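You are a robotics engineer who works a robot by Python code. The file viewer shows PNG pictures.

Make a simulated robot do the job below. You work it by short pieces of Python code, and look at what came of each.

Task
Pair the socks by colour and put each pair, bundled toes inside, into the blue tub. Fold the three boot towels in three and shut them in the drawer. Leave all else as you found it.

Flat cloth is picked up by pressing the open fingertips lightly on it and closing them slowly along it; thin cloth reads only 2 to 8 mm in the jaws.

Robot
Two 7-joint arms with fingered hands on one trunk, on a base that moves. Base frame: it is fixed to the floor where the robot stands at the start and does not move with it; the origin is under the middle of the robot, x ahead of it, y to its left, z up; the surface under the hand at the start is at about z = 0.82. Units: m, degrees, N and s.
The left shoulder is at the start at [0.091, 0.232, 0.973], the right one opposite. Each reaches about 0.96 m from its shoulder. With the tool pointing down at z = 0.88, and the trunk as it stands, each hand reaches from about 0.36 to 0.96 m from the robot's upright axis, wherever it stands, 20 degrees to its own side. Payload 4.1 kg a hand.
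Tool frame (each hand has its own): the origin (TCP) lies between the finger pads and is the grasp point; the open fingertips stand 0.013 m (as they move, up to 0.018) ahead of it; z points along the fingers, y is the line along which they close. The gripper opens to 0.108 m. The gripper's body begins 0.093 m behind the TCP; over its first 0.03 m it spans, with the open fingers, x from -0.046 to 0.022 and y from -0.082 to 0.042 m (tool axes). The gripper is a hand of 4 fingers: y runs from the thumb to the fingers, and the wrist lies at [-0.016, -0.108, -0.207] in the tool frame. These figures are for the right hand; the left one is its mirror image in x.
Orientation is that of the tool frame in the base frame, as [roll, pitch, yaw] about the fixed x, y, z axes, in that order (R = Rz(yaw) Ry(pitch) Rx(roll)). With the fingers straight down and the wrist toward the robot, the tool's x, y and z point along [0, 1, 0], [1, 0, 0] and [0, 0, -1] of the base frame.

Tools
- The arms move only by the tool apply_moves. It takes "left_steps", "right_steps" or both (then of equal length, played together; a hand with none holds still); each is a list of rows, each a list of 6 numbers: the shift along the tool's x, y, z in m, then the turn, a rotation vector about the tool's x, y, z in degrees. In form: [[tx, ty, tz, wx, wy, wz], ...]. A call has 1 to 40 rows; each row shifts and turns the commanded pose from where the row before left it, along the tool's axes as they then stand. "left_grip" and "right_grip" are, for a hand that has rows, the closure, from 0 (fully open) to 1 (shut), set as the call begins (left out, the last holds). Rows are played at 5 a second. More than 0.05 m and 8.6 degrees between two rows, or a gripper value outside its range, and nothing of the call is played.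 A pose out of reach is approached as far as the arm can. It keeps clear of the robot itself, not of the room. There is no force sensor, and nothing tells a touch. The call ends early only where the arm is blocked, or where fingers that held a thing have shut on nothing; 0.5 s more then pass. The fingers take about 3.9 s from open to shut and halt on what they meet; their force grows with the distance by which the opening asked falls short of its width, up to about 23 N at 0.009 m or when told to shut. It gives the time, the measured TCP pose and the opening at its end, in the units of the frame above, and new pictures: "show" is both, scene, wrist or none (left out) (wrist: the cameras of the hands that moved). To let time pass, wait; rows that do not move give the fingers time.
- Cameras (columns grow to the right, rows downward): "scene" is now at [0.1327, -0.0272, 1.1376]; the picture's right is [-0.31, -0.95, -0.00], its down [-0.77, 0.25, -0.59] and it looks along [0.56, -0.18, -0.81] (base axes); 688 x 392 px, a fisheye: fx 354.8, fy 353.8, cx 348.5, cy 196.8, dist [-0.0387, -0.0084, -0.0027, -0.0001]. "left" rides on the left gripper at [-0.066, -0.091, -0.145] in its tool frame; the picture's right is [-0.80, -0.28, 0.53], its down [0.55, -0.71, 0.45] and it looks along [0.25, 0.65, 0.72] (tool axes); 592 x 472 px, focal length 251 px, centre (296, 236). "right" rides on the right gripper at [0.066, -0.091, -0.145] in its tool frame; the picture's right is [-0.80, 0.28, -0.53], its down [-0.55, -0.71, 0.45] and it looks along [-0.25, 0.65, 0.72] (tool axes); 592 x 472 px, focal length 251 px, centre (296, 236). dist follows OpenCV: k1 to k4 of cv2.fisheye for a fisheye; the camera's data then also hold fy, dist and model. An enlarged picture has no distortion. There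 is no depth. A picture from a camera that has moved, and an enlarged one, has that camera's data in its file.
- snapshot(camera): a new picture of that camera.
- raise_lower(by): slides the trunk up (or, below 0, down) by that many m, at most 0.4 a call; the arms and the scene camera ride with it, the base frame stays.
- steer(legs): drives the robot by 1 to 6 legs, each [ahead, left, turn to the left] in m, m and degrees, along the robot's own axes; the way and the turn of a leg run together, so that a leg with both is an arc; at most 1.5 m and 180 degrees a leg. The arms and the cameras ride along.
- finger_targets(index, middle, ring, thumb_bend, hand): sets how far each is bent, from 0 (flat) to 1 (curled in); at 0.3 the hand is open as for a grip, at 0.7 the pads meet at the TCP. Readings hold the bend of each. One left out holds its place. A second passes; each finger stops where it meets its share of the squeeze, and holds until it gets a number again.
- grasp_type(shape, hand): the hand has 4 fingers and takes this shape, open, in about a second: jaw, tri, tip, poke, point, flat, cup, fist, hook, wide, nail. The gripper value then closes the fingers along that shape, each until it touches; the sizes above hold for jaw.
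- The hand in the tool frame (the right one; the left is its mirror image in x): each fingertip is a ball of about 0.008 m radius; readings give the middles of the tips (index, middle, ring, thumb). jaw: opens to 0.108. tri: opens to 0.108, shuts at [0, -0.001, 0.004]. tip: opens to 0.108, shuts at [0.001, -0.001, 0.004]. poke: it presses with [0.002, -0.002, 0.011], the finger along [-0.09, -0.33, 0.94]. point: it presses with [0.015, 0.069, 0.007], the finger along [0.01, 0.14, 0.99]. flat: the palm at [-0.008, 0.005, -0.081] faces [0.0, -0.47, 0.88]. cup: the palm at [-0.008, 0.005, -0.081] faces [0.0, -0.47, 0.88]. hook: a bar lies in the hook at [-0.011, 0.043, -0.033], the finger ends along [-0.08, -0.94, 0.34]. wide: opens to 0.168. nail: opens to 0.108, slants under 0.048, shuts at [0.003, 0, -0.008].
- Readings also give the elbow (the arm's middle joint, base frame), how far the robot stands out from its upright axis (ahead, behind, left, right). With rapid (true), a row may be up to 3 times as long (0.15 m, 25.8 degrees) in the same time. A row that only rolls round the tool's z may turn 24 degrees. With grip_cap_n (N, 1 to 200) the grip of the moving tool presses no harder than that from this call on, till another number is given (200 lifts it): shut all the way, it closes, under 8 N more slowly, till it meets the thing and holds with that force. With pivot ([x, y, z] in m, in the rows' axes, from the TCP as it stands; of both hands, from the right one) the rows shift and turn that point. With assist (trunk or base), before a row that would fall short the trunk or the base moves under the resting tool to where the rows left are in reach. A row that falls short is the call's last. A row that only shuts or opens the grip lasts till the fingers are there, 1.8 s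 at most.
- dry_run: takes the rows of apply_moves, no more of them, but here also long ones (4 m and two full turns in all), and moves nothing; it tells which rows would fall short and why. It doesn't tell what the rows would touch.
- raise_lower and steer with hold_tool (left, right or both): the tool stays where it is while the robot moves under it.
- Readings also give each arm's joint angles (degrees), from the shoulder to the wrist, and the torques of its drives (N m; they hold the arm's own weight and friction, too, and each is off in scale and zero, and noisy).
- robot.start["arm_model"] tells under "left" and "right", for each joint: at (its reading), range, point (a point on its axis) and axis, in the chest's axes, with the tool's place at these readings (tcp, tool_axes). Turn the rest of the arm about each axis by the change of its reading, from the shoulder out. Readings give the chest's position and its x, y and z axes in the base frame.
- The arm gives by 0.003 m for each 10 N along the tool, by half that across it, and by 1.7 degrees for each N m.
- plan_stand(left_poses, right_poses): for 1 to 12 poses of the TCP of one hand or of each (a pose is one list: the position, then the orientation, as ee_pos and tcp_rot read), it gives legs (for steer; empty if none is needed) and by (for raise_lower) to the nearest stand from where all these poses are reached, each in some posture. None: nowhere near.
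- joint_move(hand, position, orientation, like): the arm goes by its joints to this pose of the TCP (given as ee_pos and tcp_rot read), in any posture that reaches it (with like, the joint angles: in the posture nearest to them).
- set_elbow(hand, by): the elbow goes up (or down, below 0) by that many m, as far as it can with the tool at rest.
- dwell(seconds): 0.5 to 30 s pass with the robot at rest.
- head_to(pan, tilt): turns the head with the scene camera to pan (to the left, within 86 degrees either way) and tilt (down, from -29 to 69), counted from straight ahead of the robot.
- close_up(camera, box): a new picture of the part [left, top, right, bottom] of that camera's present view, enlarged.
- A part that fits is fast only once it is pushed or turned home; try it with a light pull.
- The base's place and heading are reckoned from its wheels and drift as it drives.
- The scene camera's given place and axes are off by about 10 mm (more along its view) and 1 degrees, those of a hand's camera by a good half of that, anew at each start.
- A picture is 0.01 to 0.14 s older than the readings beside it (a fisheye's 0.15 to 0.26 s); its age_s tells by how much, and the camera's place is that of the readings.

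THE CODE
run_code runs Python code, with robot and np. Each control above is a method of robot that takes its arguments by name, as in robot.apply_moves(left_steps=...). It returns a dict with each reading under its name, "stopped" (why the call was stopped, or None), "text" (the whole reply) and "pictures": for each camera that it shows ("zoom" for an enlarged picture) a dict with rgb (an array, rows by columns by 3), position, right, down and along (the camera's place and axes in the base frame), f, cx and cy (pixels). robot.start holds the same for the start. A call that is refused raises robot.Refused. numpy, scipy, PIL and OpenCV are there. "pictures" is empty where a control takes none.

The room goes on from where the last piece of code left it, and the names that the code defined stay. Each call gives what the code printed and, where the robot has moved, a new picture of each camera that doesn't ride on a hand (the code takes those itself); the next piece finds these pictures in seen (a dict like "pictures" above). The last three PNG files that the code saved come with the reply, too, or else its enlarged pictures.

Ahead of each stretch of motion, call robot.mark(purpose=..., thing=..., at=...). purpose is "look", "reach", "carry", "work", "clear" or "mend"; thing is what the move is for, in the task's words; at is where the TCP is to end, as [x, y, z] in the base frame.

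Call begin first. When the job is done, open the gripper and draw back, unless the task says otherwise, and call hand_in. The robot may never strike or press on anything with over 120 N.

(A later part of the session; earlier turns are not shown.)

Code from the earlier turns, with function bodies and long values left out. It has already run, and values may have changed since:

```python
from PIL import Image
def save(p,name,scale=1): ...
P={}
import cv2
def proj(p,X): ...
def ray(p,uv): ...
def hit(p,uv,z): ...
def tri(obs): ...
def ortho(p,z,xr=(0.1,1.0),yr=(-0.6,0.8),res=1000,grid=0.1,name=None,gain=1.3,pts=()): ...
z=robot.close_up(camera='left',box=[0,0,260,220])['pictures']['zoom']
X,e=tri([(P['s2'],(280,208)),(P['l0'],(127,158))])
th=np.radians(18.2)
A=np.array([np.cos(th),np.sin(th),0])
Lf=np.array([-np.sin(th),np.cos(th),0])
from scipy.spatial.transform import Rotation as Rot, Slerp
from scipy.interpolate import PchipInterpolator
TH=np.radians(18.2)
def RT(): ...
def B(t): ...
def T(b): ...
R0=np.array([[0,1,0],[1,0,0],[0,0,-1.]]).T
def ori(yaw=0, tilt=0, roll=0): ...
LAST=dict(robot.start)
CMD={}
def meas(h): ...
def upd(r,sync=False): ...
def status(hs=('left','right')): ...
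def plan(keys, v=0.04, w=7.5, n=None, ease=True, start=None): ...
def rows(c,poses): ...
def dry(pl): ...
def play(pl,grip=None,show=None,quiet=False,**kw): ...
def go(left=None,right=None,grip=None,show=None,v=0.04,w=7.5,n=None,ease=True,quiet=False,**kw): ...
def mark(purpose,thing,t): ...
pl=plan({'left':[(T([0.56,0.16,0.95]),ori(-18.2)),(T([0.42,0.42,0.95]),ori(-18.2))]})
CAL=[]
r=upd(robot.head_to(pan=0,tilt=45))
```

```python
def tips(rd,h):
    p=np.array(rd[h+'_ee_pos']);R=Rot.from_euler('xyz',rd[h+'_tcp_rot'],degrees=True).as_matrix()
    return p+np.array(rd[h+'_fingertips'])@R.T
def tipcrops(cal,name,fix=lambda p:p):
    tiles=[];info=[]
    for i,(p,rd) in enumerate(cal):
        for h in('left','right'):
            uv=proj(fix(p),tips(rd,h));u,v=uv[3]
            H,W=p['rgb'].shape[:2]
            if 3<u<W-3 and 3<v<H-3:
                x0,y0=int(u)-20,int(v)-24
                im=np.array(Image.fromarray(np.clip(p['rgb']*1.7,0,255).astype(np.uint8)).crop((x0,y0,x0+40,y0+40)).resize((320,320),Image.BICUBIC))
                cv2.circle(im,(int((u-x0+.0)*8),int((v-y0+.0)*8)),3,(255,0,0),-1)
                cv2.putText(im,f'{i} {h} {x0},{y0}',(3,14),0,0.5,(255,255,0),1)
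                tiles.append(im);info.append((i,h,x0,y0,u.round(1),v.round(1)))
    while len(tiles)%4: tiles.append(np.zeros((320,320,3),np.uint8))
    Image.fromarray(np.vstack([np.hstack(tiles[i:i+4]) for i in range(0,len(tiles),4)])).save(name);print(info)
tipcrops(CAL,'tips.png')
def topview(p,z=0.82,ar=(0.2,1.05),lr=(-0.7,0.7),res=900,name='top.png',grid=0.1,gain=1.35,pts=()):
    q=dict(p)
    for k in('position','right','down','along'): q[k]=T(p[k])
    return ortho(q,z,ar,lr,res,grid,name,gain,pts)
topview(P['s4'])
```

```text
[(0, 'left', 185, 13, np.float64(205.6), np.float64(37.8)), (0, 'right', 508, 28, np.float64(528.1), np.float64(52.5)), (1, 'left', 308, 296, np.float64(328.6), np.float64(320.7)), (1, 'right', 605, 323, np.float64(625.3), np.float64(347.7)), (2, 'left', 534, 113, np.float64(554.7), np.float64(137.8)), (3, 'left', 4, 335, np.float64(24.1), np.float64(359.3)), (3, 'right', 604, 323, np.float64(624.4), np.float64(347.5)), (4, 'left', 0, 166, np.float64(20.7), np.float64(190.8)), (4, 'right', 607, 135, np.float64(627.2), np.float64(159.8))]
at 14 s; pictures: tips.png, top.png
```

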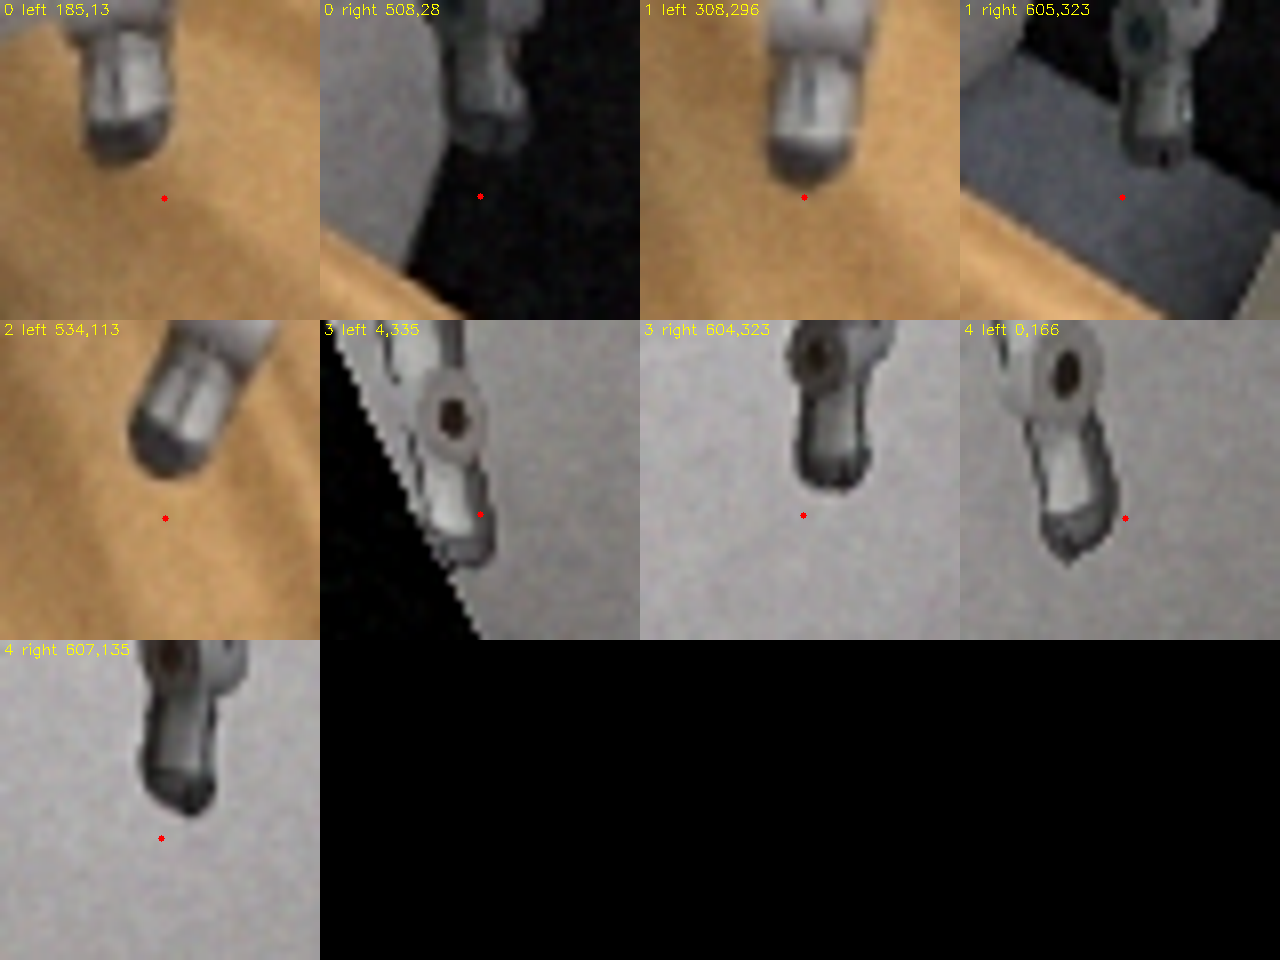

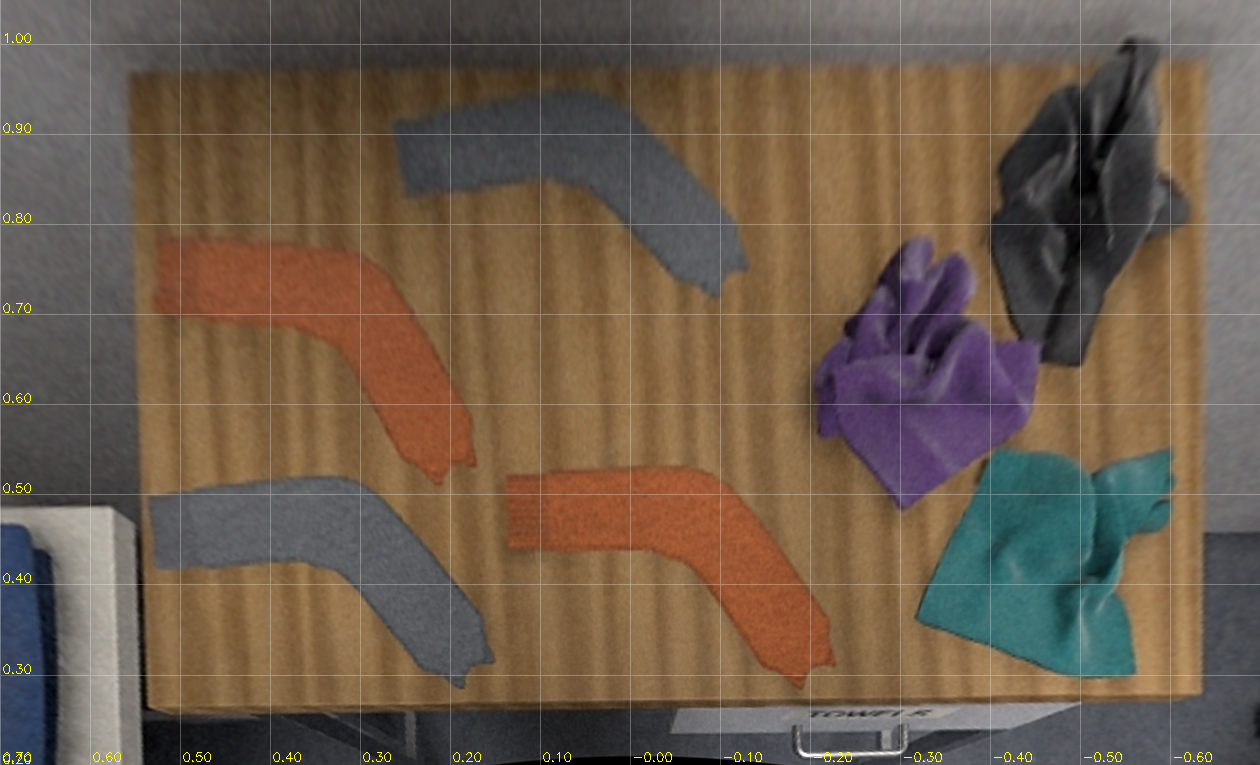

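```python
from scipy.optimize import least_squares
obs=[(0,'left',185,13,125,127),(0,'right',508,28,168,118),(1,'left',308,296,170,145),(1,'right',605,323,197,133),(2,'left',534,113,170,118),(3,'left',4,335,143,213),(3,'right',604,323,192,137),(4,'left',0,166,117,200),(4,'right',607,135,179,139)]
def corr(p,x):
    q=dict(p);M=np.array([p['right'],p['down'],p['along']]).T
    M2=M@Rot.from_rotvec(x[3:6]).as_matrix()
    q['position']=np.array(p['position'])+M@x[:3];q['right'],q['down'],q['along']=M2.T
    return q
def res(x):
    o=[]
    for i,h,x0,y0,u,v in obs:
        p,rd=CAL[i];o+=list(proj(corr(p,x),tips(rd,h)[3])[0]-[x0+u/8-.5,y0+v/8-.5])
    return np.r_[o,x[:3]/0.012*0.7,x[3:]/0.018*0.7]
f=least_squares(res,np.zeros(6));XS=f.x;print(XS[:3],np.degrees(XS[3:]),res(XS)[:-6].round(1))
def tv(p,z=0.82,ar=(0.2,1.05),lr=(-0.7,0.7),res=900): return topview(p,z,ar,lr,res,None,0)
a=[tv(corr(P[k],XS)) for k in('s0','s1','s4')]
im=np.stack([x[...,0] for x in a],-1);Image.fromarray(im).save('cmp.png')
a=[tv(P['l0']),tv(P['r0']),a[2]]
im=np.stack([x[...,0] for x in a],-1);Image.fromarray(im).save('cmp2.png')
```

```text
[-0.0039 -0.0002  0.0093] [-1.356   0.6062  0.6523] [-0.   0.5 -0.2 -0.5  0.   1.3 -1.1  0.5  1.3  0.4  0.3  0.3 -0.4 -0.2  0.2 -1.1 -0.2 -1.6]
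at 14 s; pictures: cmp.png, cmp2.png
```

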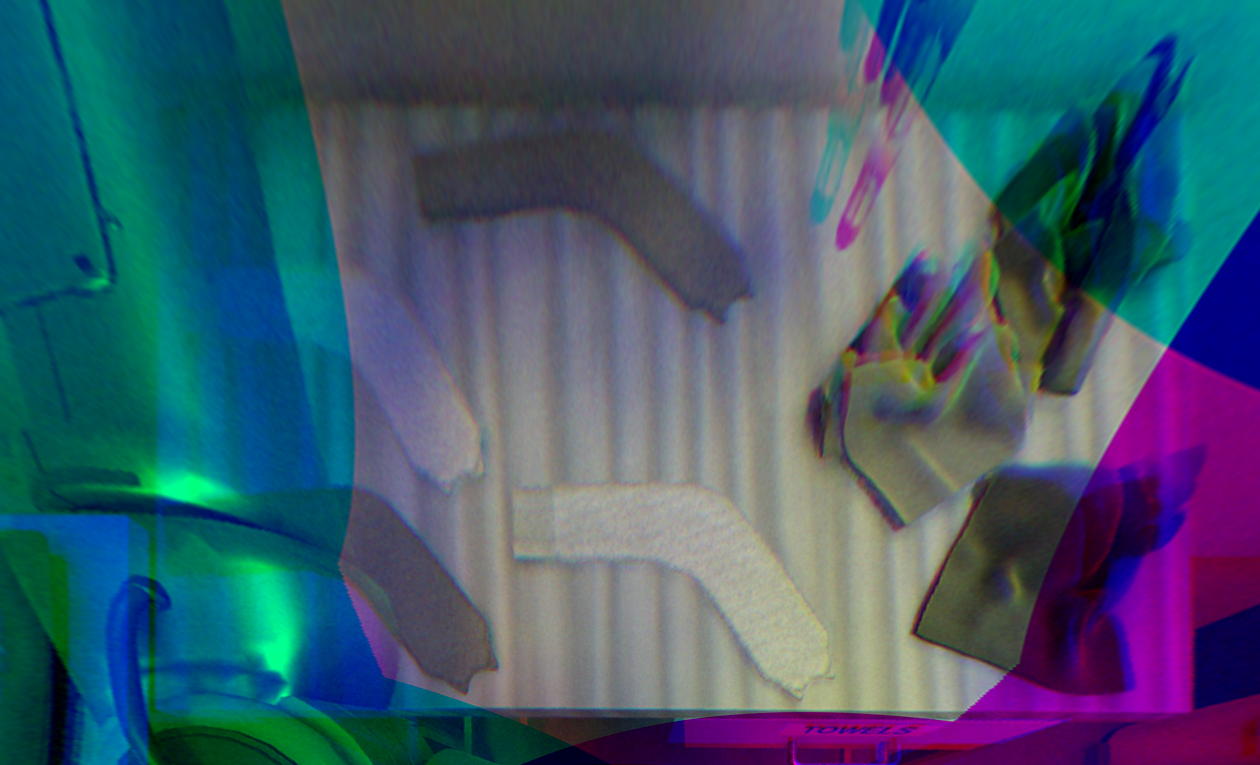

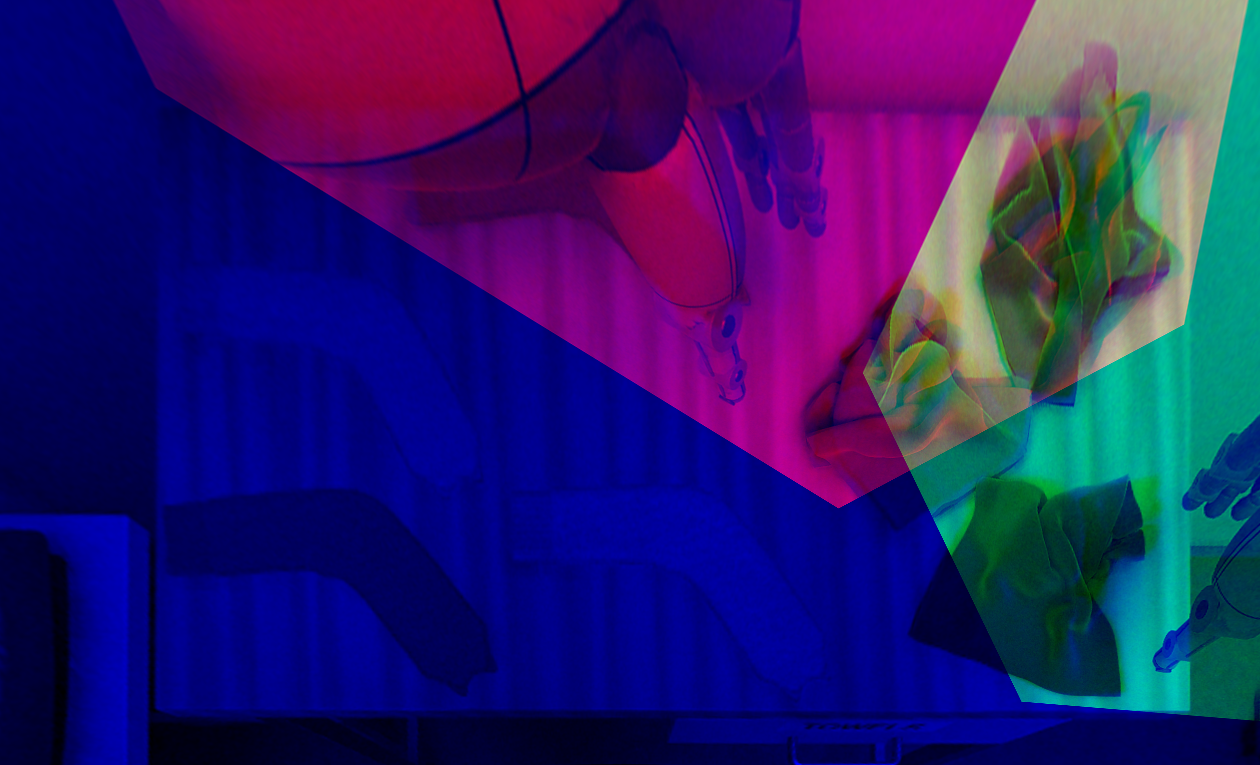

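```python
def fx(p): return corr(p,XS)
def scene(): return fx(robot.snapshot(camera='scene')['pictures']['scene'])
def zoom(box,cam='scene'):
    z=robot.close_up(camera=cam,box=[int(b) for b in box])['pictures']['zoom']
    return z
from scipy.ndimage import gaussian_filter
def feat(im):
    g=np.log(im.astype(float)+8);g=g[...,0]-g[...,2]*0.8
    return gaussian_filter(g,1.5)-gaussian_filter(g,8)
for z in np.arange(0.805,0.84,0.004):
    a=feat(tv(fx(P['s0']),z,(0.26,0.9),(-0.24,0.28)));b=feat(tv(fx(P['s4']),z,(0.26,0.9),(-0.24,0.28)))
    c=cv2.matchTemplate(a.astype('f4'),b[12:-12,12:-12].astype('f4'),cv2.TM_CCOEFF_NORMED);i=np.unravel_index(c.argmax(),c.shape)
    print(round(z,3),c.max().round(3),np.array(i)-12)
for n,o in {'tub FL':[('s2',(37,147)),('s3',(196.5,256)),('s4',(189,37))],'tub FR':[('s2',(312,118)),('s3',(442,256)),('s4',(443,26))],'shelf FL':[('s2',(19.5,188)),('s3',(179,287)),('s4',(172,70))]}.items():
    X,e=tri([(fx(P[k]),np.array(uv)) for k,uv in o]);print(n,T(X),e)
for n,o in {'handle L':[('s0',(398,274)),('s4',(463,385))],'handle R':[('s0',(466,222)),('s4',(522,373))],'drawer BL':[('s0',(278,328)),('s4',(379,378))]}.items():
    X,e=tri([(fx(P[k]),np.array(uv)) for k,uv in o]);print(n,T(X),e)
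z=fx(zoom([100,110,300,360]));P['z4a']=z
topview(z,0.822,(0.25,0.8),(0.1,0.58),1600,'za.png',0.05)
z=fx(zoom([250,110,500,360]));P['z4b']=z
topview(z,0.822,(0.25,0.95),(-0.26,0.28),1400,'zb.png',0.05);0
```

```text
0.805 0.381 [-10  -1]
0.809 0.474 [-9  1]
0.813 0.573 [-8  2]
0.817 0.663 [-6  3]
0.821 0.734 [-5  4]
0.825 0.769 [-4  5]
0.829 0.765 [-2  6]
0.833 0.711 [-1  7]
0.837 0.623 [1 8]
tub FL [0.6904 0.3005 1.1996] [array([-2.1,  1.8]), array([0.8, 0.4]), array([ 1.1, -2.1])]
tub FR [ 0.6906 -0.1682  1.2008] [array([-3. ,  0.7]), array([1.5, 0.3]), array([ 1. , -0.5])]
shelf FL [0.6716 0.3441 1.1397] [array([-2.3,  2. ]), array([ 0.9, -0.7]), array([ 1.4, -1.1])]
handle L [ 0.199  -0.1847  0.8138] [array([-0.2, -0. ]), array([0.1, 0.1])]
handle R [ 0.2237 -0.3584  0.7033] [array([-0.7, -0.7]), array([0.2, 0.6])]
drawer BL [ 0.2627 -0.0578  0.6737] [array([0.2, 2.7]), array([ 0.9, -1.5])]
at 14 s; pictures: za.png, zb.png
```

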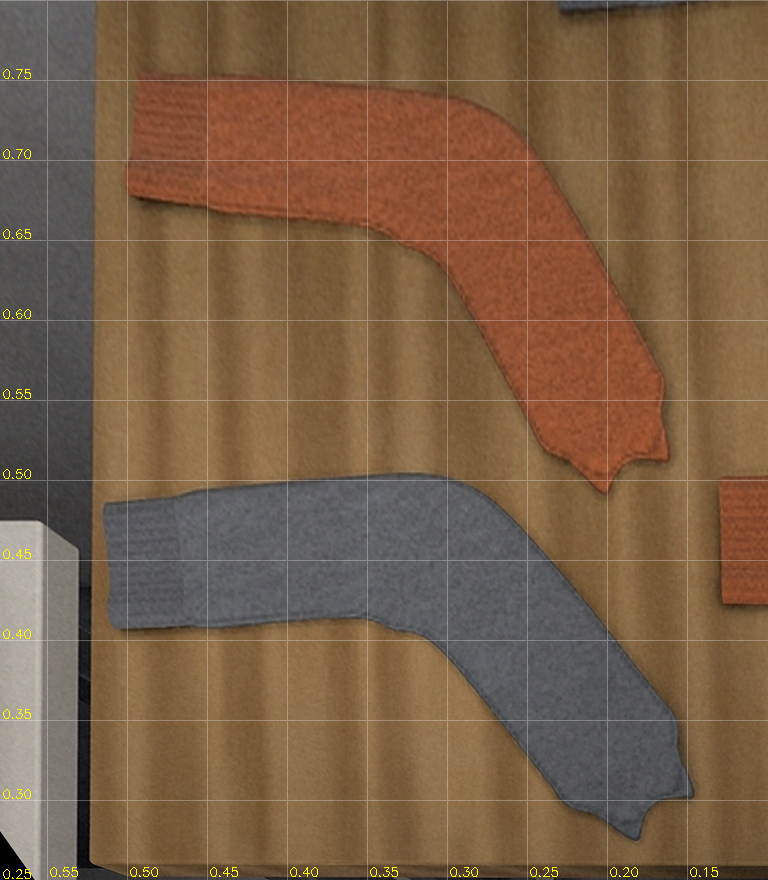

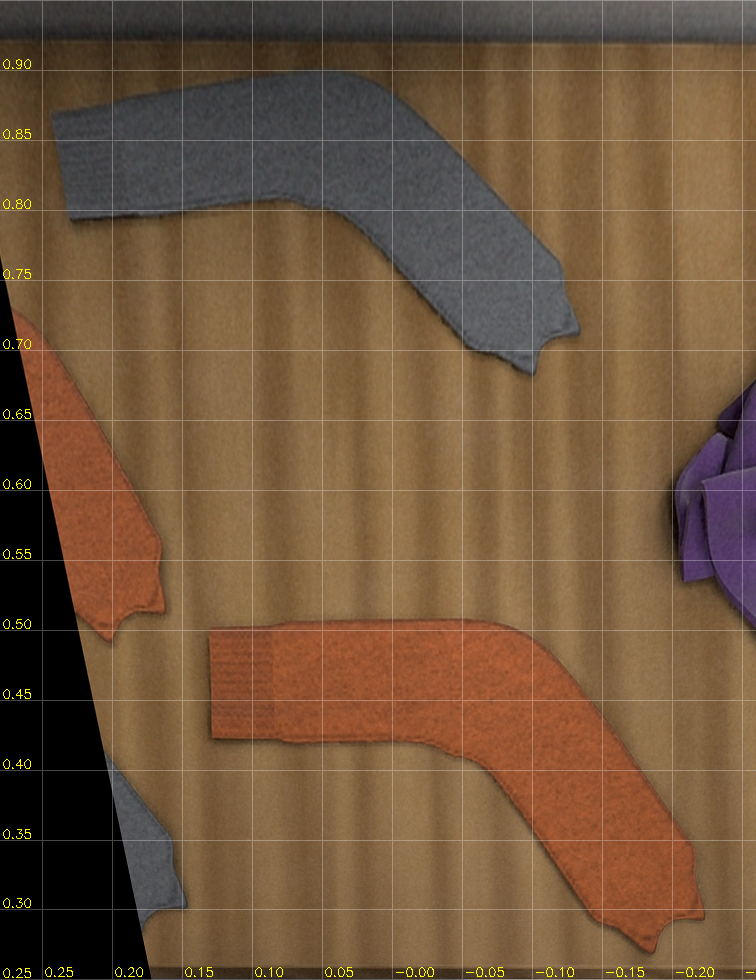

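```python
def baseT():
    x,y,h=LAST['robot x, y, heading'];return T([x,y,0]),h-np.degrees(TH)
print(baseT())
def dryat(base,left=None,right=None,dz=0):
    d=np.r_[np.array(base)-baseT()[0][:2],dz];a={}
    for h,ks in(('left',left),('right',right)):
        if ks: a[h+'_steps']=rows(CMD[h],[(B(np.array(p)-d),R) for p,R in ks])
    r=robot.dry_run(**a);print(r['text'].split('\nleft fingertips')[0].split('\nright fingertips')[0]);return r
# O2 grasp points / O1 targets
dryat((-0.02,0.14),left=[((0.55,0.5,0.95),ori(-50)),((0.712,0.452,0.835),ori(-94)),((0.6,0.3,0.95),ori(-92)),((0.462,0.085,0.84),ori(-90))],
 right=[((0.5,-0.05,0.95),ori(10)),((0.548,0.207,0.835),ori(30)),((0.42,0.02,0.95),ori(33)),((0.325,-0.175,0.84),ori(35))])
# G2 onto G1
dryat((-0.02,0.14),left=[((0.55,0.4,0.95),ori(-10)),((0.835,0.2,0.84),ori(7,15)),((0.6,0.3,0.95),ori(5,15)),((0.45,0.475,0.84),ori(3,15))],
 right=[((0.5,-0.1,0.95),ori(10)),((0.735,-0.08,0.835),ori(44)),((0.5,0.05,0.95),ori(42)),((0.33,0.19,0.84),ori(40))]);0
```

```text
(array([-0.068,  0.   ,  0.   ]), np.float64(0.5))
left hand would fall short: row 1, 2, 3, 4 (row 1: joint 7 at its end (1 is at the shoulder); short by 0.202 m and 34.0 degrees; another posture of the arm reaches the last pose; with assist the robot looks for a place from which the rows are in reach)
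right hand would fall short: row 1, 2, 3, 4 (row 1: joint 1, 2 at its end (1 is at the shoulder); short by 0.009 m and 0.0 degrees; another posture of the arm reaches the last pose; with assist the robot looks for a place from which the rows are in reach)
right hand would fall short: row 2, 3, 4 (row 2: joint 1, 2 at its end (1 is at the shoulder); short by 0.22 m and 29.0 degrees; another posture of the arm reaches the last pose; with assist the robot looks for a place from which the rows are in reach)
at 14 s; pictures: scene
```

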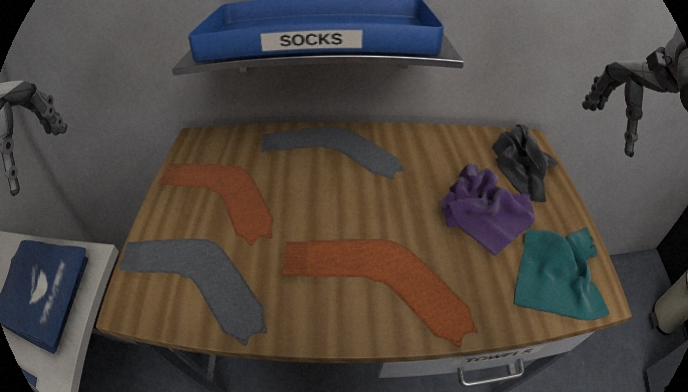

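```python
AM=robot.start['arm_model']
def _rot(ax,a):
    x,y,z=ax;c,s=np.cos(a),np.sin(a);C=1-c
    return np.array([[c+x*x*C,x*y*C-z*s,x*z*C+y*s],[y*x*C+z*s,c+y*y*C,y*z*C-x*s],[z*x*C-y*s,z*y*C+x*s,c+z*z*C]])
_A={h:dict(at=np.array(m['at']),pt=np.array(m['point']),ax=np.array(m['axis'])/np.linalg.norm(m['axis'],axis=1)[:,None],rg=np.array(m['range']),tcp=np.array(m['tcp']),R=Rot.from_matrix(np.array(m['tool_axes']).T).as_matrix()) for h,m in AM.items()}
def fk(h,q):
    m=_A[h];R=np.eye(3);t=np.zeros(3);ps=[];axs=[]
    for i in range(7):
        ps.append(R@m['pt'][i]+t);axs.append(R@m['ax'][i])
        Ri=_rot(m['ax'][i],np.radians(q[i]-m['at'][i]));t=R@(m['pt'][i]-Ri@m['pt'][i])+t;R=R@Ri
    return R@m['tcp']+t,R@m['R'],np.array(ps),np.array(axs)
def chest(base=None,dz=0):
    c=np.array(LAST['chest position']);M=np.array(LAST['chest axes']).T
    if base is not None: c=c+B(np.r_[np.array(base)-baseT()[0][:2],0])
    return c+[0,0,dz],M
def ik(h,p,R,q0,ch=None,it=60,null=0.3):
    c,M=ch or chest();p=M.T@(p-c);R=M.T@R;q=np.array(q0,float);rg=_A[h]['rg'];mid=rg.mean(1);half=(rg[:,1]-rg[:,0])/2
    for k in range(it):
        x,Q,ps,axs=fk(h,q);e=np.r_[p-x,0.3*Rot.from_matrix(R@Q.T).as_rotvec()]
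        J=np.vstack([np.cross(axs,x-ps).T,0.3*axs.T]);Jp=J.T@np.linalg.inv(J@J.T+1e-4*np.eye(6))
        u=(q-mid)/half;g=-u**5*null*(k<it-8)
        dq=Jp@e+(np.eye(7)-Jp@J)@g;dq*=min(1,0.3/max(1e-9,np.abs(dq).max()))
        q=np.clip(q+np.degrees(dq),rg[:,0]+1,rg[:,1]-1)
    x,Q,ps,_=fk(h,q);err=np.linalg.norm(p-x)+0.3*Rot.from_matrix(R@Q.T).magnitude()
    return q,err,T(M@ps[3]+c)
def sols(h,pT,R,ch=None,n=30):
    rs=np.random.RandomState(0);rg=_A[h]['rg'];out=[]
    for i in range(n):
        q,e,el=ik(h,B(pT),R,rg[:,0]+rs.rand(7)*(rg[:,1]-rg[:,0]),ch,100)
        if e<0.004 and not any(np.abs(q-o[0]).max()<25 for o in out): out.append((q,el))
    for q,el in out: print(h,q.round(0),'elbow',el.round(2),'margin',np.minimum(q-rg[:,0],rg[:,1]-q).min().round(0))
    return out
c,M=chest()
for h in('left','right'): print(T(M@fk(h,LAST[h+'_joint angles'])[0]+c),T(meas(h)[0]))
ch=chest((-0.02,0.14))
print('L');sols('left',(0.712,0.452,0.835),ori(-94),ch);print();sols('left',(0.462,0.085,0.835),ori(-90),ch);print();sols('left',(0.5,0.3,0.835),ori(0),ch)
print('R');sols('right',(0.548,0.207,0.835),ori(30),ch);print();sols('right',(0.325,-0.175,0.835),ori(35),ch);print();sols('right',(0.5,-0.1,0.835),ori(90),ch);0
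```

```text
[0.3421 0.4271 1.2004] [0.3456 0.4256 1.1993]
[ 0.4604 -0.4093  1.1613] [ 0.4638 -0.4107  1.1583]
L
left [ 69.  36. -96.  15. -28.  83.  65.] elbow [0.41 0.51 1.11] margin 13.0
left [ 77.  12. 118.  42. 115. 100.  41.] elbow [0.44 0.41 1.12] margin 15.0
left [ 62.  38. -44.  43. 101. -86. -86.] elbow [0.4  0.54 1.1 ] margin 29.0
left [  73.   15.   67.   19.  -13. -100. -110.] elbow [0.44 0.43 1.12] margin 15.0
left [  83.   28. -143.   17. -163.  -81. -111.] elbow [0.44 0.46 1.16] margin 1.0

left [  86.   37. -109.  116.   57.  -21.   24.] elbow [0.44 0.49 1.22] margin 28.0
left [ 53.  33. -67. 117.  63. -60.  -3.] elbow [0.37 0.52 1.02] margin 27.0
left [ 113.   18. -132.   97. -133.  -11. -121.] elbow [0.43 0.32 1.35] margin 15.0
left [ 115.   18. -134.  114.  132.   14.  -26.] elbow [0.42 0.32 1.36] margin 13.0
left [  96.   32. -126.  102.  -19.    4.  105.] elbow [0.44 0.44 1.26] margin 21.0

left [  73.   56.  -89.  122. -143.   71.  -85.] elbow [0.37 0.61 1.19] margin 21.0
left [ 27.  41. -53. 130.  12. -93.  69.] elbow [0.24 0.6  0.94] margin 14.0
left [ 15.  19. -34. 128.   1. -99.  42.] elbow [0.17 0.49 0.85] margin 16.0
R
right [  87.   30.  -97.   97. -131.   49. -104.] elbow [ 0.45 -0.15  1.22] margin 33.0
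right [ 59.  30. -80. 111.  27. -71.  71.] elbow [ 0.4  -0.2   1.05] margin 33.0

right [  21.   99.  -56.  135. -134.   25. -145.] elbow [ 0.11 -0.47  1.25] margin 9.0
right [  85.   -4.  131.  134.  -47. -113. -153.] elbow [0.43 0.01 1.13] margin 2.0
right [ 21. 100. -81. 142. -11. -25.  77.] elbow [ 0.09 -0.48  1.24] margin 2.0
right [168. 125. 133. 139.   3. -27.  56.] elbow [ 0.05 -0.47  1.21] margin 2.0

right [ 55.  71. -80.  94. -56.  46. 102.] elbow [ 0.28 -0.41  1.16] margin 50.0
right [ 99. -11. 141. 115. 105.  99.   1.] elbow [0.42 0.08 1.2 ] margin 6.0
right [ 34.  64. -42. 115.  94. -64. -45.] elbow [ 0.24 -0.41  1.07] margin 29.0
right [  94.  -13.  127.   93.  -67. -104. -155.] elbow [0.41 0.08 1.17] margin 10.0
at 14 s; pictures: none, as the robot has not moved
```

```python
def simpath(h,q0,keys,ch,verbose=True):
    rg=_A[h]['rg'];q,e,el=ik(h,B(keys[0][0]),keys[0][1],q0,ch,80);out=[(q,e,el)];worst=e;mm=99
    for (p0,Ra),(p1,Rb) in zip(keys[:-1],keys[1:]):
        sl=Slerp([0,1],Rot.from_matrix([Ra,Rb]))
        for s in np.linspace(0,1,9)[1:]:
            q,e,el=ik(h,B(np.array(p0)*(1-s)+np.array(p1)*s),sl(s).as_matrix(),q,ch,14,0.1);worst=max(worst,e);mm=min(mm,np.minimum(q-rg[:,0],rg[:,1]-q).min())
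        out.append((q,e,el))
    if verbose:
        print(h,'worst',round(worst,3),'margin',round(mm))
        for q,e,el in out: print('    ',q.round(0),round(e,3),el.round(2))
    return out
KL=[((0.712,0.452,0.835),ori(-94)),((0.462,0.085,0.84),ori(-90)),((0.5,0.2,0.9),ori(-30)),((0.835,0.2,0.84),ori(7,15)),((0.45,0.475,0.84),ori(3,15))]
KR=[((0.548,0.207,0.835),ori(30)),((0.325,-0.175,0.84),ori(35)),((0.46,0.0,0.86),ori(90)),((0.75,0.0,1.25),ori(20,30)),((0.735,-0.08,0.835),ori(44)),((0.33,0.19,0.84),ori(40))]
for base,dz in[((-0.02,0.14),0.08),((-0.04,0.14),0.0)]:
    print(base,dz);ch=chest(base,dz)
    simpath('left',[62,38,-44,43,101,-86,-86],KL,ch);simpath('right',[59,30,-80,111,27,-71,71],KR,ch)
```

```text
(-0.02, 0.14) 0.08
left worst 2.183 margin 1
     [  67.   24.  -36.   10.   91.  -85. -106.] 0.013 [0.43 0.45 1.18]
     [ 169.  -22.   -4.    3.  163. -114. -171.] 1.898 [0.08 0.05 1.53]
     [ 169.  -22.  -40.    3.  163. -114. -171.] 1.591 [0.08 0.04 1.51]
     [  78.  -22.   -7.    3.  163. -114. -171.] 1.432 [0.36 0.15 1.19]
     [ -12.   43.   -4.  124. -162.   54. -149.] 0.0 [-0.    0.64  1.  ]
right worst 0.0 margin 8
     [ 47.  24. -75. 102.  18. -67.  62.] 0.0 [ 0.35 -0.18  1.05]
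     [  3.  87. -65. 134.  -8. -27.  66.] 0.0 [ 0.08 -0.48  1.23]
     [  81.   59. -118.  121.   76.  -11.  -13.] 0.0 [ 0.37 -0.33  1.31]
     [ 73.  61. -62. 108.  36. -50.  63.] 0.0 [ 0.36 -0.34  1.3 ]
     [ 64.  47. -85.  74.  87. -27.  -5.] 0.0 [ 0.38 -0.29  1.19]
     [ 33.  28. -88. 130.  -1. -82.  64.] 0.0 [ 0.27 -0.22  0.99]
(-0.04, 0.14) 0.0
left worst 2.03 margin 1
     [ 71.  28. -36.  16.  91. -90. -99.] 0.006 [0.41 0.46 1.13]
     [ 169.  -22.   -7.    3.  163. -114. -171.] 1.845 [0.06 0.05 1.45]
     [ 158.  -22. -104.    3.  153. -114. -171.] 1.441 [0.14 0.04 1.4 ]
     [ 110.   -5.  146.   54.  -15.    4. -125.] 0.39 [0.4  0.23 1.28]
     [  93.  -16.  134.  132.  -15.  -90. -109.] 0.0 [0.38 0.19 1.16]
right worst 0.02 margin 1
     [ 59.  29. -77. 108.  29. -69.  67.] 0.0 [ 0.38 -0.19  1.04]
     [ 18.  98. -73. 142.  -0. -26.  69.] 0.0 [ 0.08 -0.48  1.23]
     [ 75.  67. -94. 125.  93. -31. -25.] 0.0 [ 0.32 -0.37  1.22]
     [ 86.  62. -67. 102.  49. -49.  58.] 0.0 [ 0.35 -0.33  1.28]
     [ 68.  50. -79.  76.  89. -36.  -6.] 0.0 [ 0.37 -0.3   1.15]
     [ 49.  30. -88. 139.  12. -89.  74.] 0.0 [ 0.33 -0.22  0.98]
at 14 s; pictures: none, as the robot has not moved
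```

```python
for h,p,R,like in[('left',(0.47,0.30,1.0),ori(-60),[55,45,-60,110,70,-70,-20]),('right',(0.42,-0.06,1.0),ori(30),[59,45,-80,120,20,-55,70])]:
    q1,e,el=ik(h,B(p),R,like,None,80,0.05);q0=np.array(LAST[h+'_joint angles']);print(h,q0,q1.round(0),e,el)
    c,M=chest()
    for s in np.linspace(0,1,7):
        x,Q,ps,_=fk(h,q0+(q1-q0)*s);print('  ',T(M@x+c).round(2),'z',T(M@Q[:,2]).round(2),'el',T(M@ps[3]+c).round(2))
```

```text
left [  82.4  123.3  -63.3  121.   -74.9   64.9 -157.3] [ 40.  81. -34. 125.  96. -59. -10.] 5.722861603601978e-16 [0.1495 0.5994 1.1819]
   [0.34 0.43 1.2 ] z [ 0.01 -0.   -1.  ] el [-0.06  0.59  1.35]
   [0.37 0.27 1.28] z [ 0.02 -0.76 -0.65] el [-0.01  0.6   1.35]
   [0.43 0.22 1.4 ] z [ 0.14 -0.98  0.14] el [0.03 0.6  1.34]
   [0.52 0.27 1.44] z [ 0.57 -0.54  0.62] el [0.07 0.61 1.31]
   [0.61 0.35 1.33] z [0.97 0.05 0.24] el [0.11 0.61 1.28]
   [0.59 0.36 1.14] z [ 0.78  0.22 -0.59] el [0.13 0.6  1.23]
   [0.47 0.3  1.  ] z [ 0. -0. -1.] el [0.15 0.6  1.18]
right [  1.  132.6  -1.1 128.3  95.4 -35.9  49.9] [ 73.  58. -76. 143.  45. -75.  79.] 0.025181783553865054 [ 0.3223 -0.4704  1.2037]
   [ 0.46 -0.41  1.16] z [ 0. -0. -1.] el [ 0.03 -0.52  1.46]
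   [ 0.45 -0.43  1.12] z [-0.01  0.09 -1.  ] el [ 0.02 -0.57  1.39]
   [ 0.45 -0.4   1.07] z [-0.04  0.16 -0.99] el [ 0.04 -0.6   1.32]
   [ 0.46 -0.34  1.03] z [-0.08  0.2  -0.98] el [ 0.1  -0.61  1.25]
   [ 0.47 -0.25  1.  ] z [-0.11  0.17 -0.98] el [ 0.17 -0.59  1.21]
   [ 0.46 -0.15  1.  ] z [-0.09  0.1  -0.99] el [ 0.25 -0.54  1.19]
   [ 0.43 -0.06  1.  ] z [ 0. -0. -1.] el [ 0.32 -0.47  1.2 ]
at 14 s; pictures: none, as the robot has not moved
```

```python
def euler(R): return [float(x) for x in Rot.from_matrix(R).as_euler('xyz',degrees=True)]
def jmove(h,p,R,like,show=True,do=True):
    q1,e,el=ik(h,B(p),R,like,None,80,0.05);q0=np.array(LAST[h+'_joint angles']);c,M=chest()
    pts=np.array([T(M@fk(h,q0+(q1-q0)*s)[0]+c) for s in np.linspace(0,1,9)])
    print(h,q1.round(0),round(e,4),'box',pts.min(0).round(2),pts.max(0).round(2))
    if not do: return pts
    r=upd(robot.joint_move(hand=h,position=[float(x) for x in B(p)],orientation=euler(R),like=[float(x) for x in q1]))
    CMD[h]=(B(p),R) if not r['stopped'] else meas(h);status((h,))
def steer_to(a,l,hd=0,**kw):
    b,h=baseT();d=Rot.from_euler('z',-h,degrees=True).apply([a-b[0],l-b[1],0])
    r=upd(robot.steer(legs=[[float(d[0]),float(d[1]),float(hd-h)]],**kw),True);print('base',baseT(),r['stopped']);return r
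mark('reach','far orange sock',(0.39,0.6,1.2))
steer_to(-0.02,0.18)
print(jmove('left',(0.55,0.53,0.98),ori(-65),[50,60,-40,110,95,-65,-25],do=False))
print(jmove('right',(0.52,0.18,0.93),ori(30),[59,35,-80,115,25,-68,70],do=False))
```

```text
base (array([-0.0184,  0.1816,  0.    ]), np.float64(0.1999999999999993)) None
left [ 38.  78. -31. 113. 103. -64. -28.] 0.0 box [0.4  0.41 0.98] [0.7  0.61 1.46]
[[0.3961 0.6033 1.2007]
 [0.4281 0.4781 1.2615]
 [0.4647 0.415  1.359 ]
 [0.5267 0.4295 1.4424]
 [0.6096 0.4994 1.4567]
 [0.6817 0.5765 1.3781]
 [0.7035 0.6137 1.2312]
 [0.6552 0.5922 1.0778]
 [0.55   0.53   0.98  ]]
right [ 66.  43. -77. 129.  37. -75.  74.] 0.0 box [ 0.5  -0.27  0.93] [0.56 0.18 1.16]
[[ 0.5087 -0.2346  1.1605]
 [ 0.5047 -0.2654  1.1256]
 [ 0.5096 -0.265   1.0773]
 [ 0.5226 -0.2333  1.0267]
 [ 0.5389 -0.1741  0.9831]
 [ 0.5518 -0.0944  0.9519]
 [ 0.5552 -0.003   0.9344]
 [ 0.545   0.0912  0.9285]
 [ 0.52    0.18    0.93  ]]
at 16 s; pictures: scene
```

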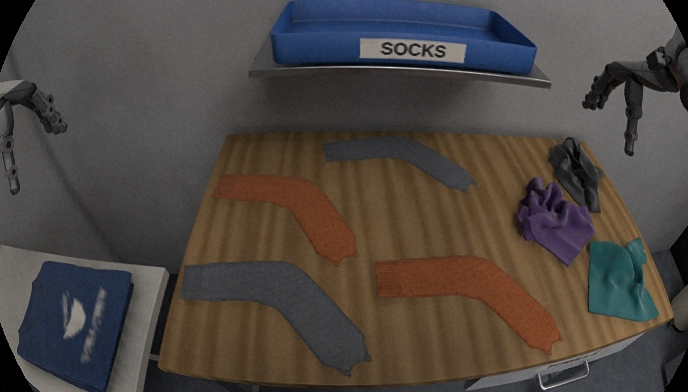

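```python
P['s5']=scene()
z=fx(zoom([150,110,600,390]));P['z5']=z
topview(z,0.823,(0.24,0.95),(-0.26,0.56),1400,'za.png',0.05)
mark('reach','far orange sock, cuff',(0.55,0.53,0.98))
try: jmove('left',(0.55,0.53,0.98),ori(-65),[50,60,-40,110,95,-65,-25])
except robot.Refused as e: print('refused',e)
mark('reach','far orange sock, toe',(0.52,0.18,0.93))
try: jmove('right',(0.52,0.18,0.93),ori(30),[59,35,-80,115,25,-68,70])
except robot.Refused as e: print('refused',e)
```

```text
left [ 38.  78. -31. 113. 103. -64. -28.] 0.0 box [0.4  0.41 0.98] [0.7  0.61 1.46]
t 19.9 stopped None
  left T [0.5503 0.5295 0.98  ] err mm [ 0.3 -0.5  0. ] deg 0.1 w 0.1078 elbowT [0.2  0.78 1.17] q [37.1, 78.9, -30.1, 113.9, 103.3, -63.6, -28.0]
right [ 66.  43. -77. 129.  37. -75.  74.] 0.0 box [ 0.5  -0.26  0.93] [0.56 0.18 1.16]
t 24.0 stopped None
  right T [0.5205 0.1797 0.9294] err mm [ 0.5 -0.3 -0.6] deg 0.1 w 0.1078 elbowT [ 0.4  -0.23  1.11] q [64.7, 42.7, -75.0, 130.0, 36.2, -77.4, 72.9]
at 24 s; pictures: scene, za.png
```

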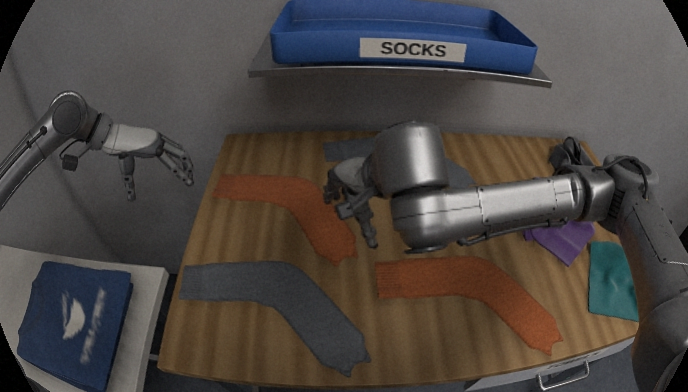

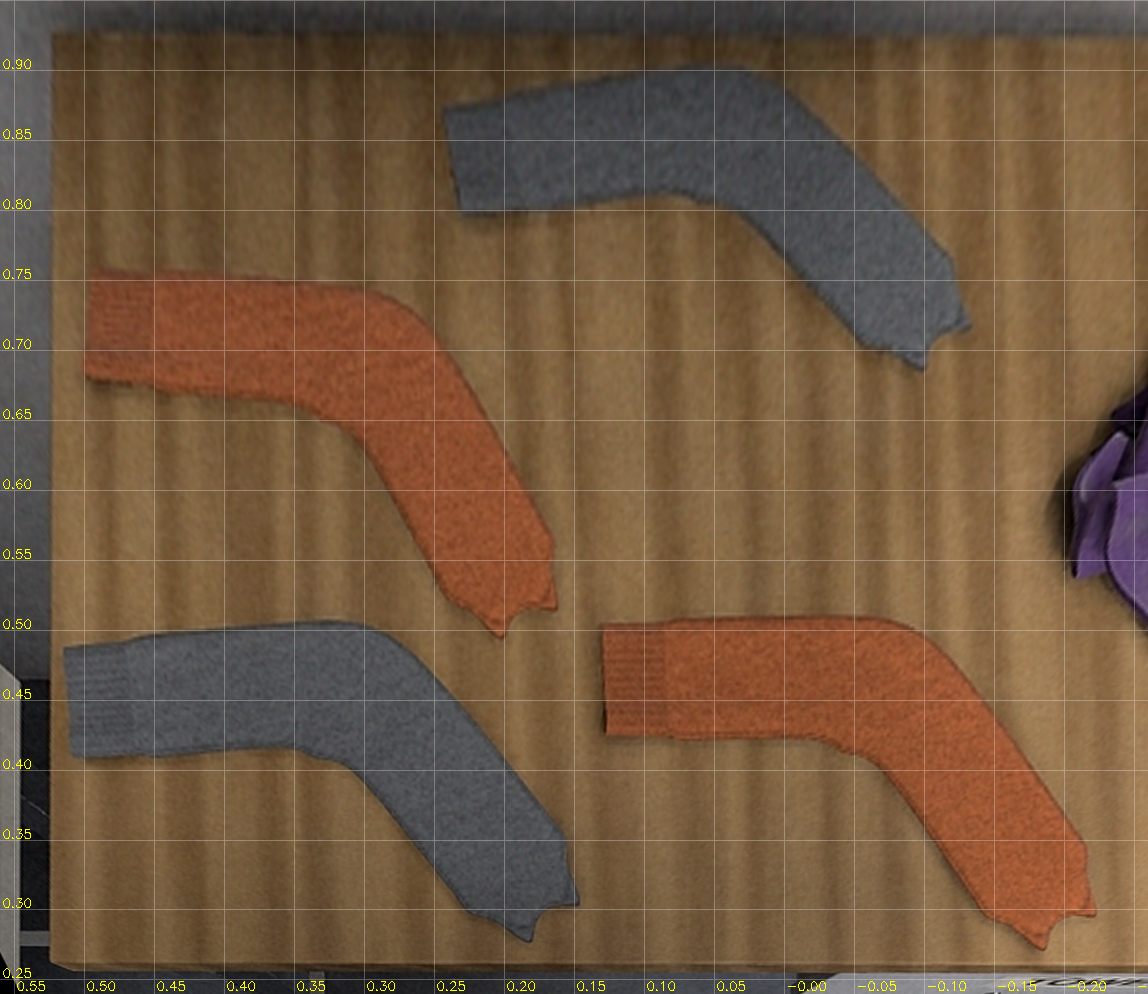

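```python
def wr(r,hs=('left','right'),name='w.png',gain=1.3):
    ims=[np.clip(r['pictures'][h]['rgb']*gain,0,255).astype(np.uint8) for h in hs if h in r['pictures']]
    Image.fromarray(np.hstack(ims)).save(name)
def wsnap(hs=('left','right'),name='w.png',gain=1.3):
    r={'pictures':{h:robot.snapshot(camera=h)['pictures'][h] for h in hs}};wr(r,hs,name,gain);return r['pictures']
def fing(hs=('left','right')):
    for h in hs: print(' ',h,'w',LAST[h+'_width'],'bend',LAST[h+'_bend'],'tipz',tips(LAST,h)[:,2].round(4),'tool',LAST[h+'_fingertips'])
pl=plan({'left':[((0.69,0.475,0.89),ori(-82)),((0.715,0.455,0.853),ori(-86))],'right':[((0.546,0.204,0.875),ori(30)),((0.551,0.208,0.853),ori(30))]})
r=dry(pl)
if 'short' not in r['text']:
    mark('reach','far orange sock',(0.715,0.455,0.853))
    r=play(pl,grip={'left':0.45,'right':0.45},show='wrist');wr(r);fing()
```

```text
dry: every row is in reach
left fingertips at the last pose, as now bent (base frame): [[0.552, 0.596, 0.849], [0.57, 0.602, 0.849], [0.586, 0.609, 0.853], [0.521, 0.715, 0.851]]
right fingertips at the last pose, as now bent (base frame): [[0.492, 0.421, 0.849], [0.507, 0.409, 0.849], [0.521, 0.397, 0.853], [0.423, 0.319, 0.851]]
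t 26.0 stopped None
  left T [0.7144 0.4552 0.8528] err mm [-0.6  0.2 -0.2] deg 0.3 w 0.0585 elbowT [0.38 0.61 1.09] q [57.1, 42.8, -41.8, 62.0, 98.2, -78.8, -66.4]
  right T [0.5505 0.2074 0.8535] err mm [-0.5 -0.6  0.5] deg 0.1 w 0.0592 elbowT [ 0.4  -0.2   1.07] q [60.4, 35.9, -79.5, 117.4, 28.8, -70.6, 70.9]
  left w 0.0585 bend [0.48, 0.48, 0.48, 0.48] tipz [0.8487 0.8491 0.8531 0.8494] tool [[-0.0079, 0.0368, 0.0041], [0.0107, 0.037, 0.0036], [0.0276, 0.0382, -0.0004], [0.0038, -0.0378, 0.0034]]
  right w 0.0592 bend [0.48, 0.48, 0.48, 0.48] tipz [0.85   0.8496 0.854  0.8504] tool [[0.0078, 0.0369, 0.0035], [-0.0106, 0.0386, 0.0039], [-0.0274, 0.0381, -0.0005], [-0.004, -0.0377, 0.0031]]
at 26 s; pictures: scene, w.png
```

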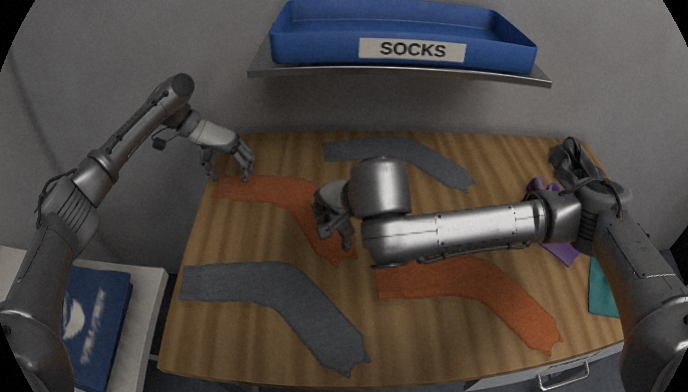

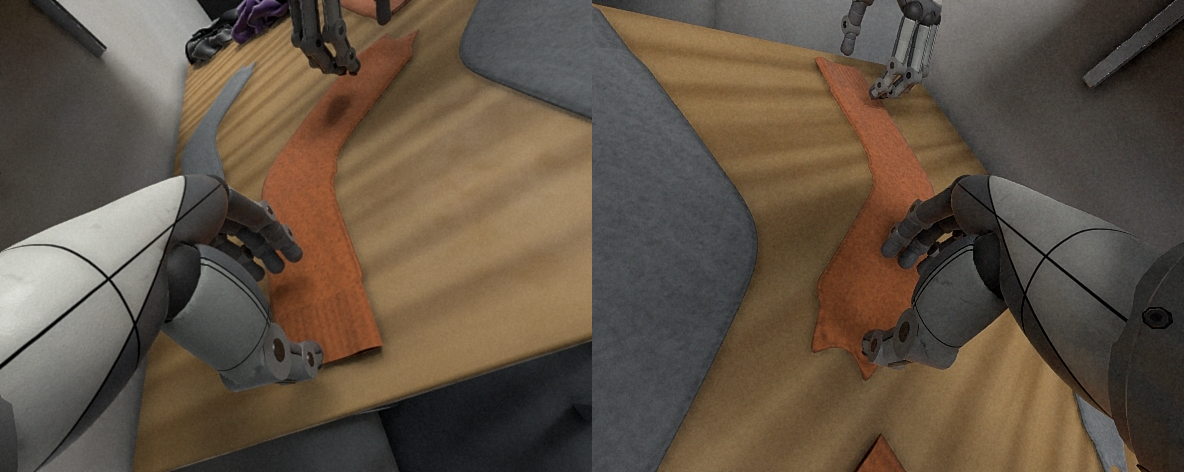

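```python
W1=r['pictures']
def pxT(p,t): return proj(p,B(t))[0]
for n,t,h,uv in[('spike1',(0.495,0.202,0.823),'right',(219,350)),('spike2',(0.516,0.162,0.823),'right',(273,380)),('cuffnear',(0.681,0.499,0.823),'left',(383,346)),('O1 cuff far',(0.505,0.129,0.823),'right',(290,434))]:
    X,e=tri([(P['z5'],pxT(P['z5'],t)),(W1[h],np.array(uv))]);print(n,T(X),e)
def lower(zs,hs):
    for z in zs:
        k={h:[(np.r_[T(CMD[h][0])[:2],z],None)] for h in hs}
        play(plan(k,n=1,ease=False),quiet=True)
        for h in hs: print(z,h,'err',np.round(T(meas(h)[0]-CMD[h][0])*1000,1),'rot',np.degrees(Rot.from_matrix(CMD[h][1].T@meas(h)[1]).as_rotvec()).round(1),LAST[h+'_bend'],tips(LAST,h)[:,2].round(4),LAST[h+'_joint torques'])
lower([0.838],('left','right'));wsnap();0
```

```text
spike1 [0.4924 0.2023 0.8267] [array([-0.3,  0.1]), array([0.6, 0.4])]
spike2 [0.5151 0.1629 0.8221] [array([-0.5,  0.7]), array([2.3, 0.1])]
cuffnear [0.6819 0.5027 0.8192] [array([-1.1,  1. ]), array([-4.5, -2.2])]
O1 cuff far [0.5077 0.129  0.8172] [array([-0.3,  0.5]), array([ 1.5, -0.2])]
0.838 left err [ 0.3 -0.  -0.5] rot [-0.  -0.2 -0.1] [0.48, 0.48, 0.48, 0.48] [0.8334 0.8339 0.8378 0.8341] [28.52, 15.79, 7.34, 6.31, -0.1, 0.28, -0.51]
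0.838 right err [-0.1  0.3  0.2] rot [0. 0. 0.] [0.48, 0.48, 0.48, 0.46] [0.8347 0.8343 0.8387 0.8351] [19.07, 5.45, 8.5, 4.12, -1.63, 0.23, 0.01]
at 27 s; pictures: scene, w.png
```

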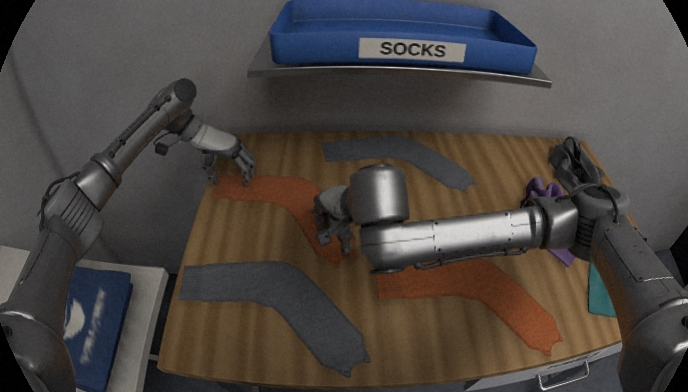

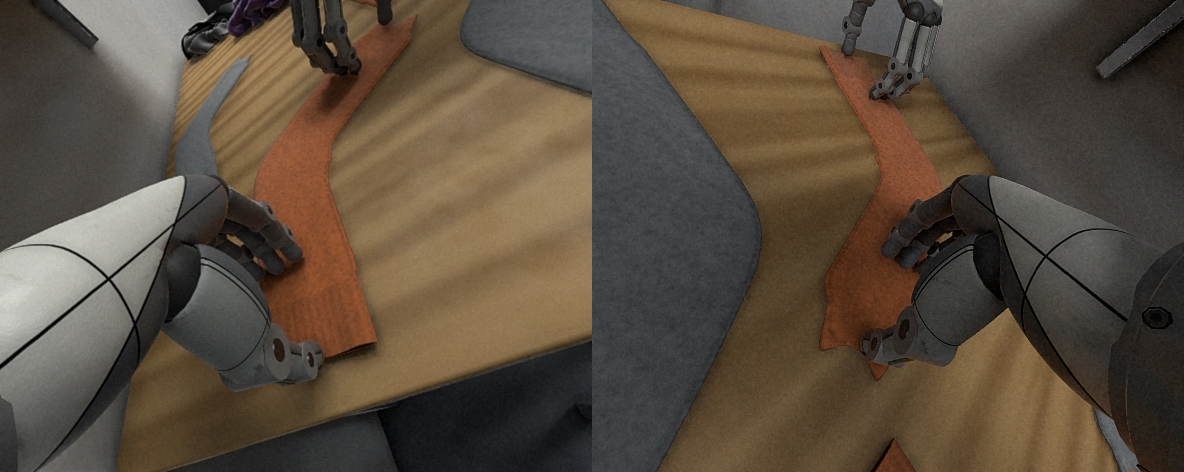

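```python
lower([0.832],('left','right'));wsnap();fing()
```

```text
0.832 left err [ 0.2 -0.2  1.9] rot [-0.1 -0.1 -0.1] [0.48, 0.48, 0.48, 0.48] [0.8299 0.8303 0.8343 0.8304] [26.44, 13.04, 6.3, 5.87, -0.4, 0.1, -0.45]
0.832 right err [-0.4 -0.3  2.1] rot [-0.3 -0.   0. ] [0.48, 0.48, 0.48, 0.46] [0.8308 0.8304 0.8348 0.8308] [17.25, 5.25, 6.85, 3.26, -0.94, 0.16, -0.05]
  left w 0.0592 bend [0.48, 0.48, 0.48, 0.48] tipz [0.8299 0.8303 0.8343 0.8304] tool [[-0.0079, 0.0368, 0.0041], [0.0107, 0.037, 0.0036], [0.0276, 0.0382, -0.0004], [0.0038, -0.0378, 0.0034]]
  right w 0.0605 bend [0.48, 0.48, 0.48, 0.46] tipz [0.8308 0.8304 0.8348 0.8308] tool [[0.0078, 0.0369, 0.0035], [-0.0106, 0.0386, 0.0039], [-0.0274, 0.0381, -0.0005], [-0.004, -0.0377, 0.0031]]
at 27 s; pictures: scene, w.png
```

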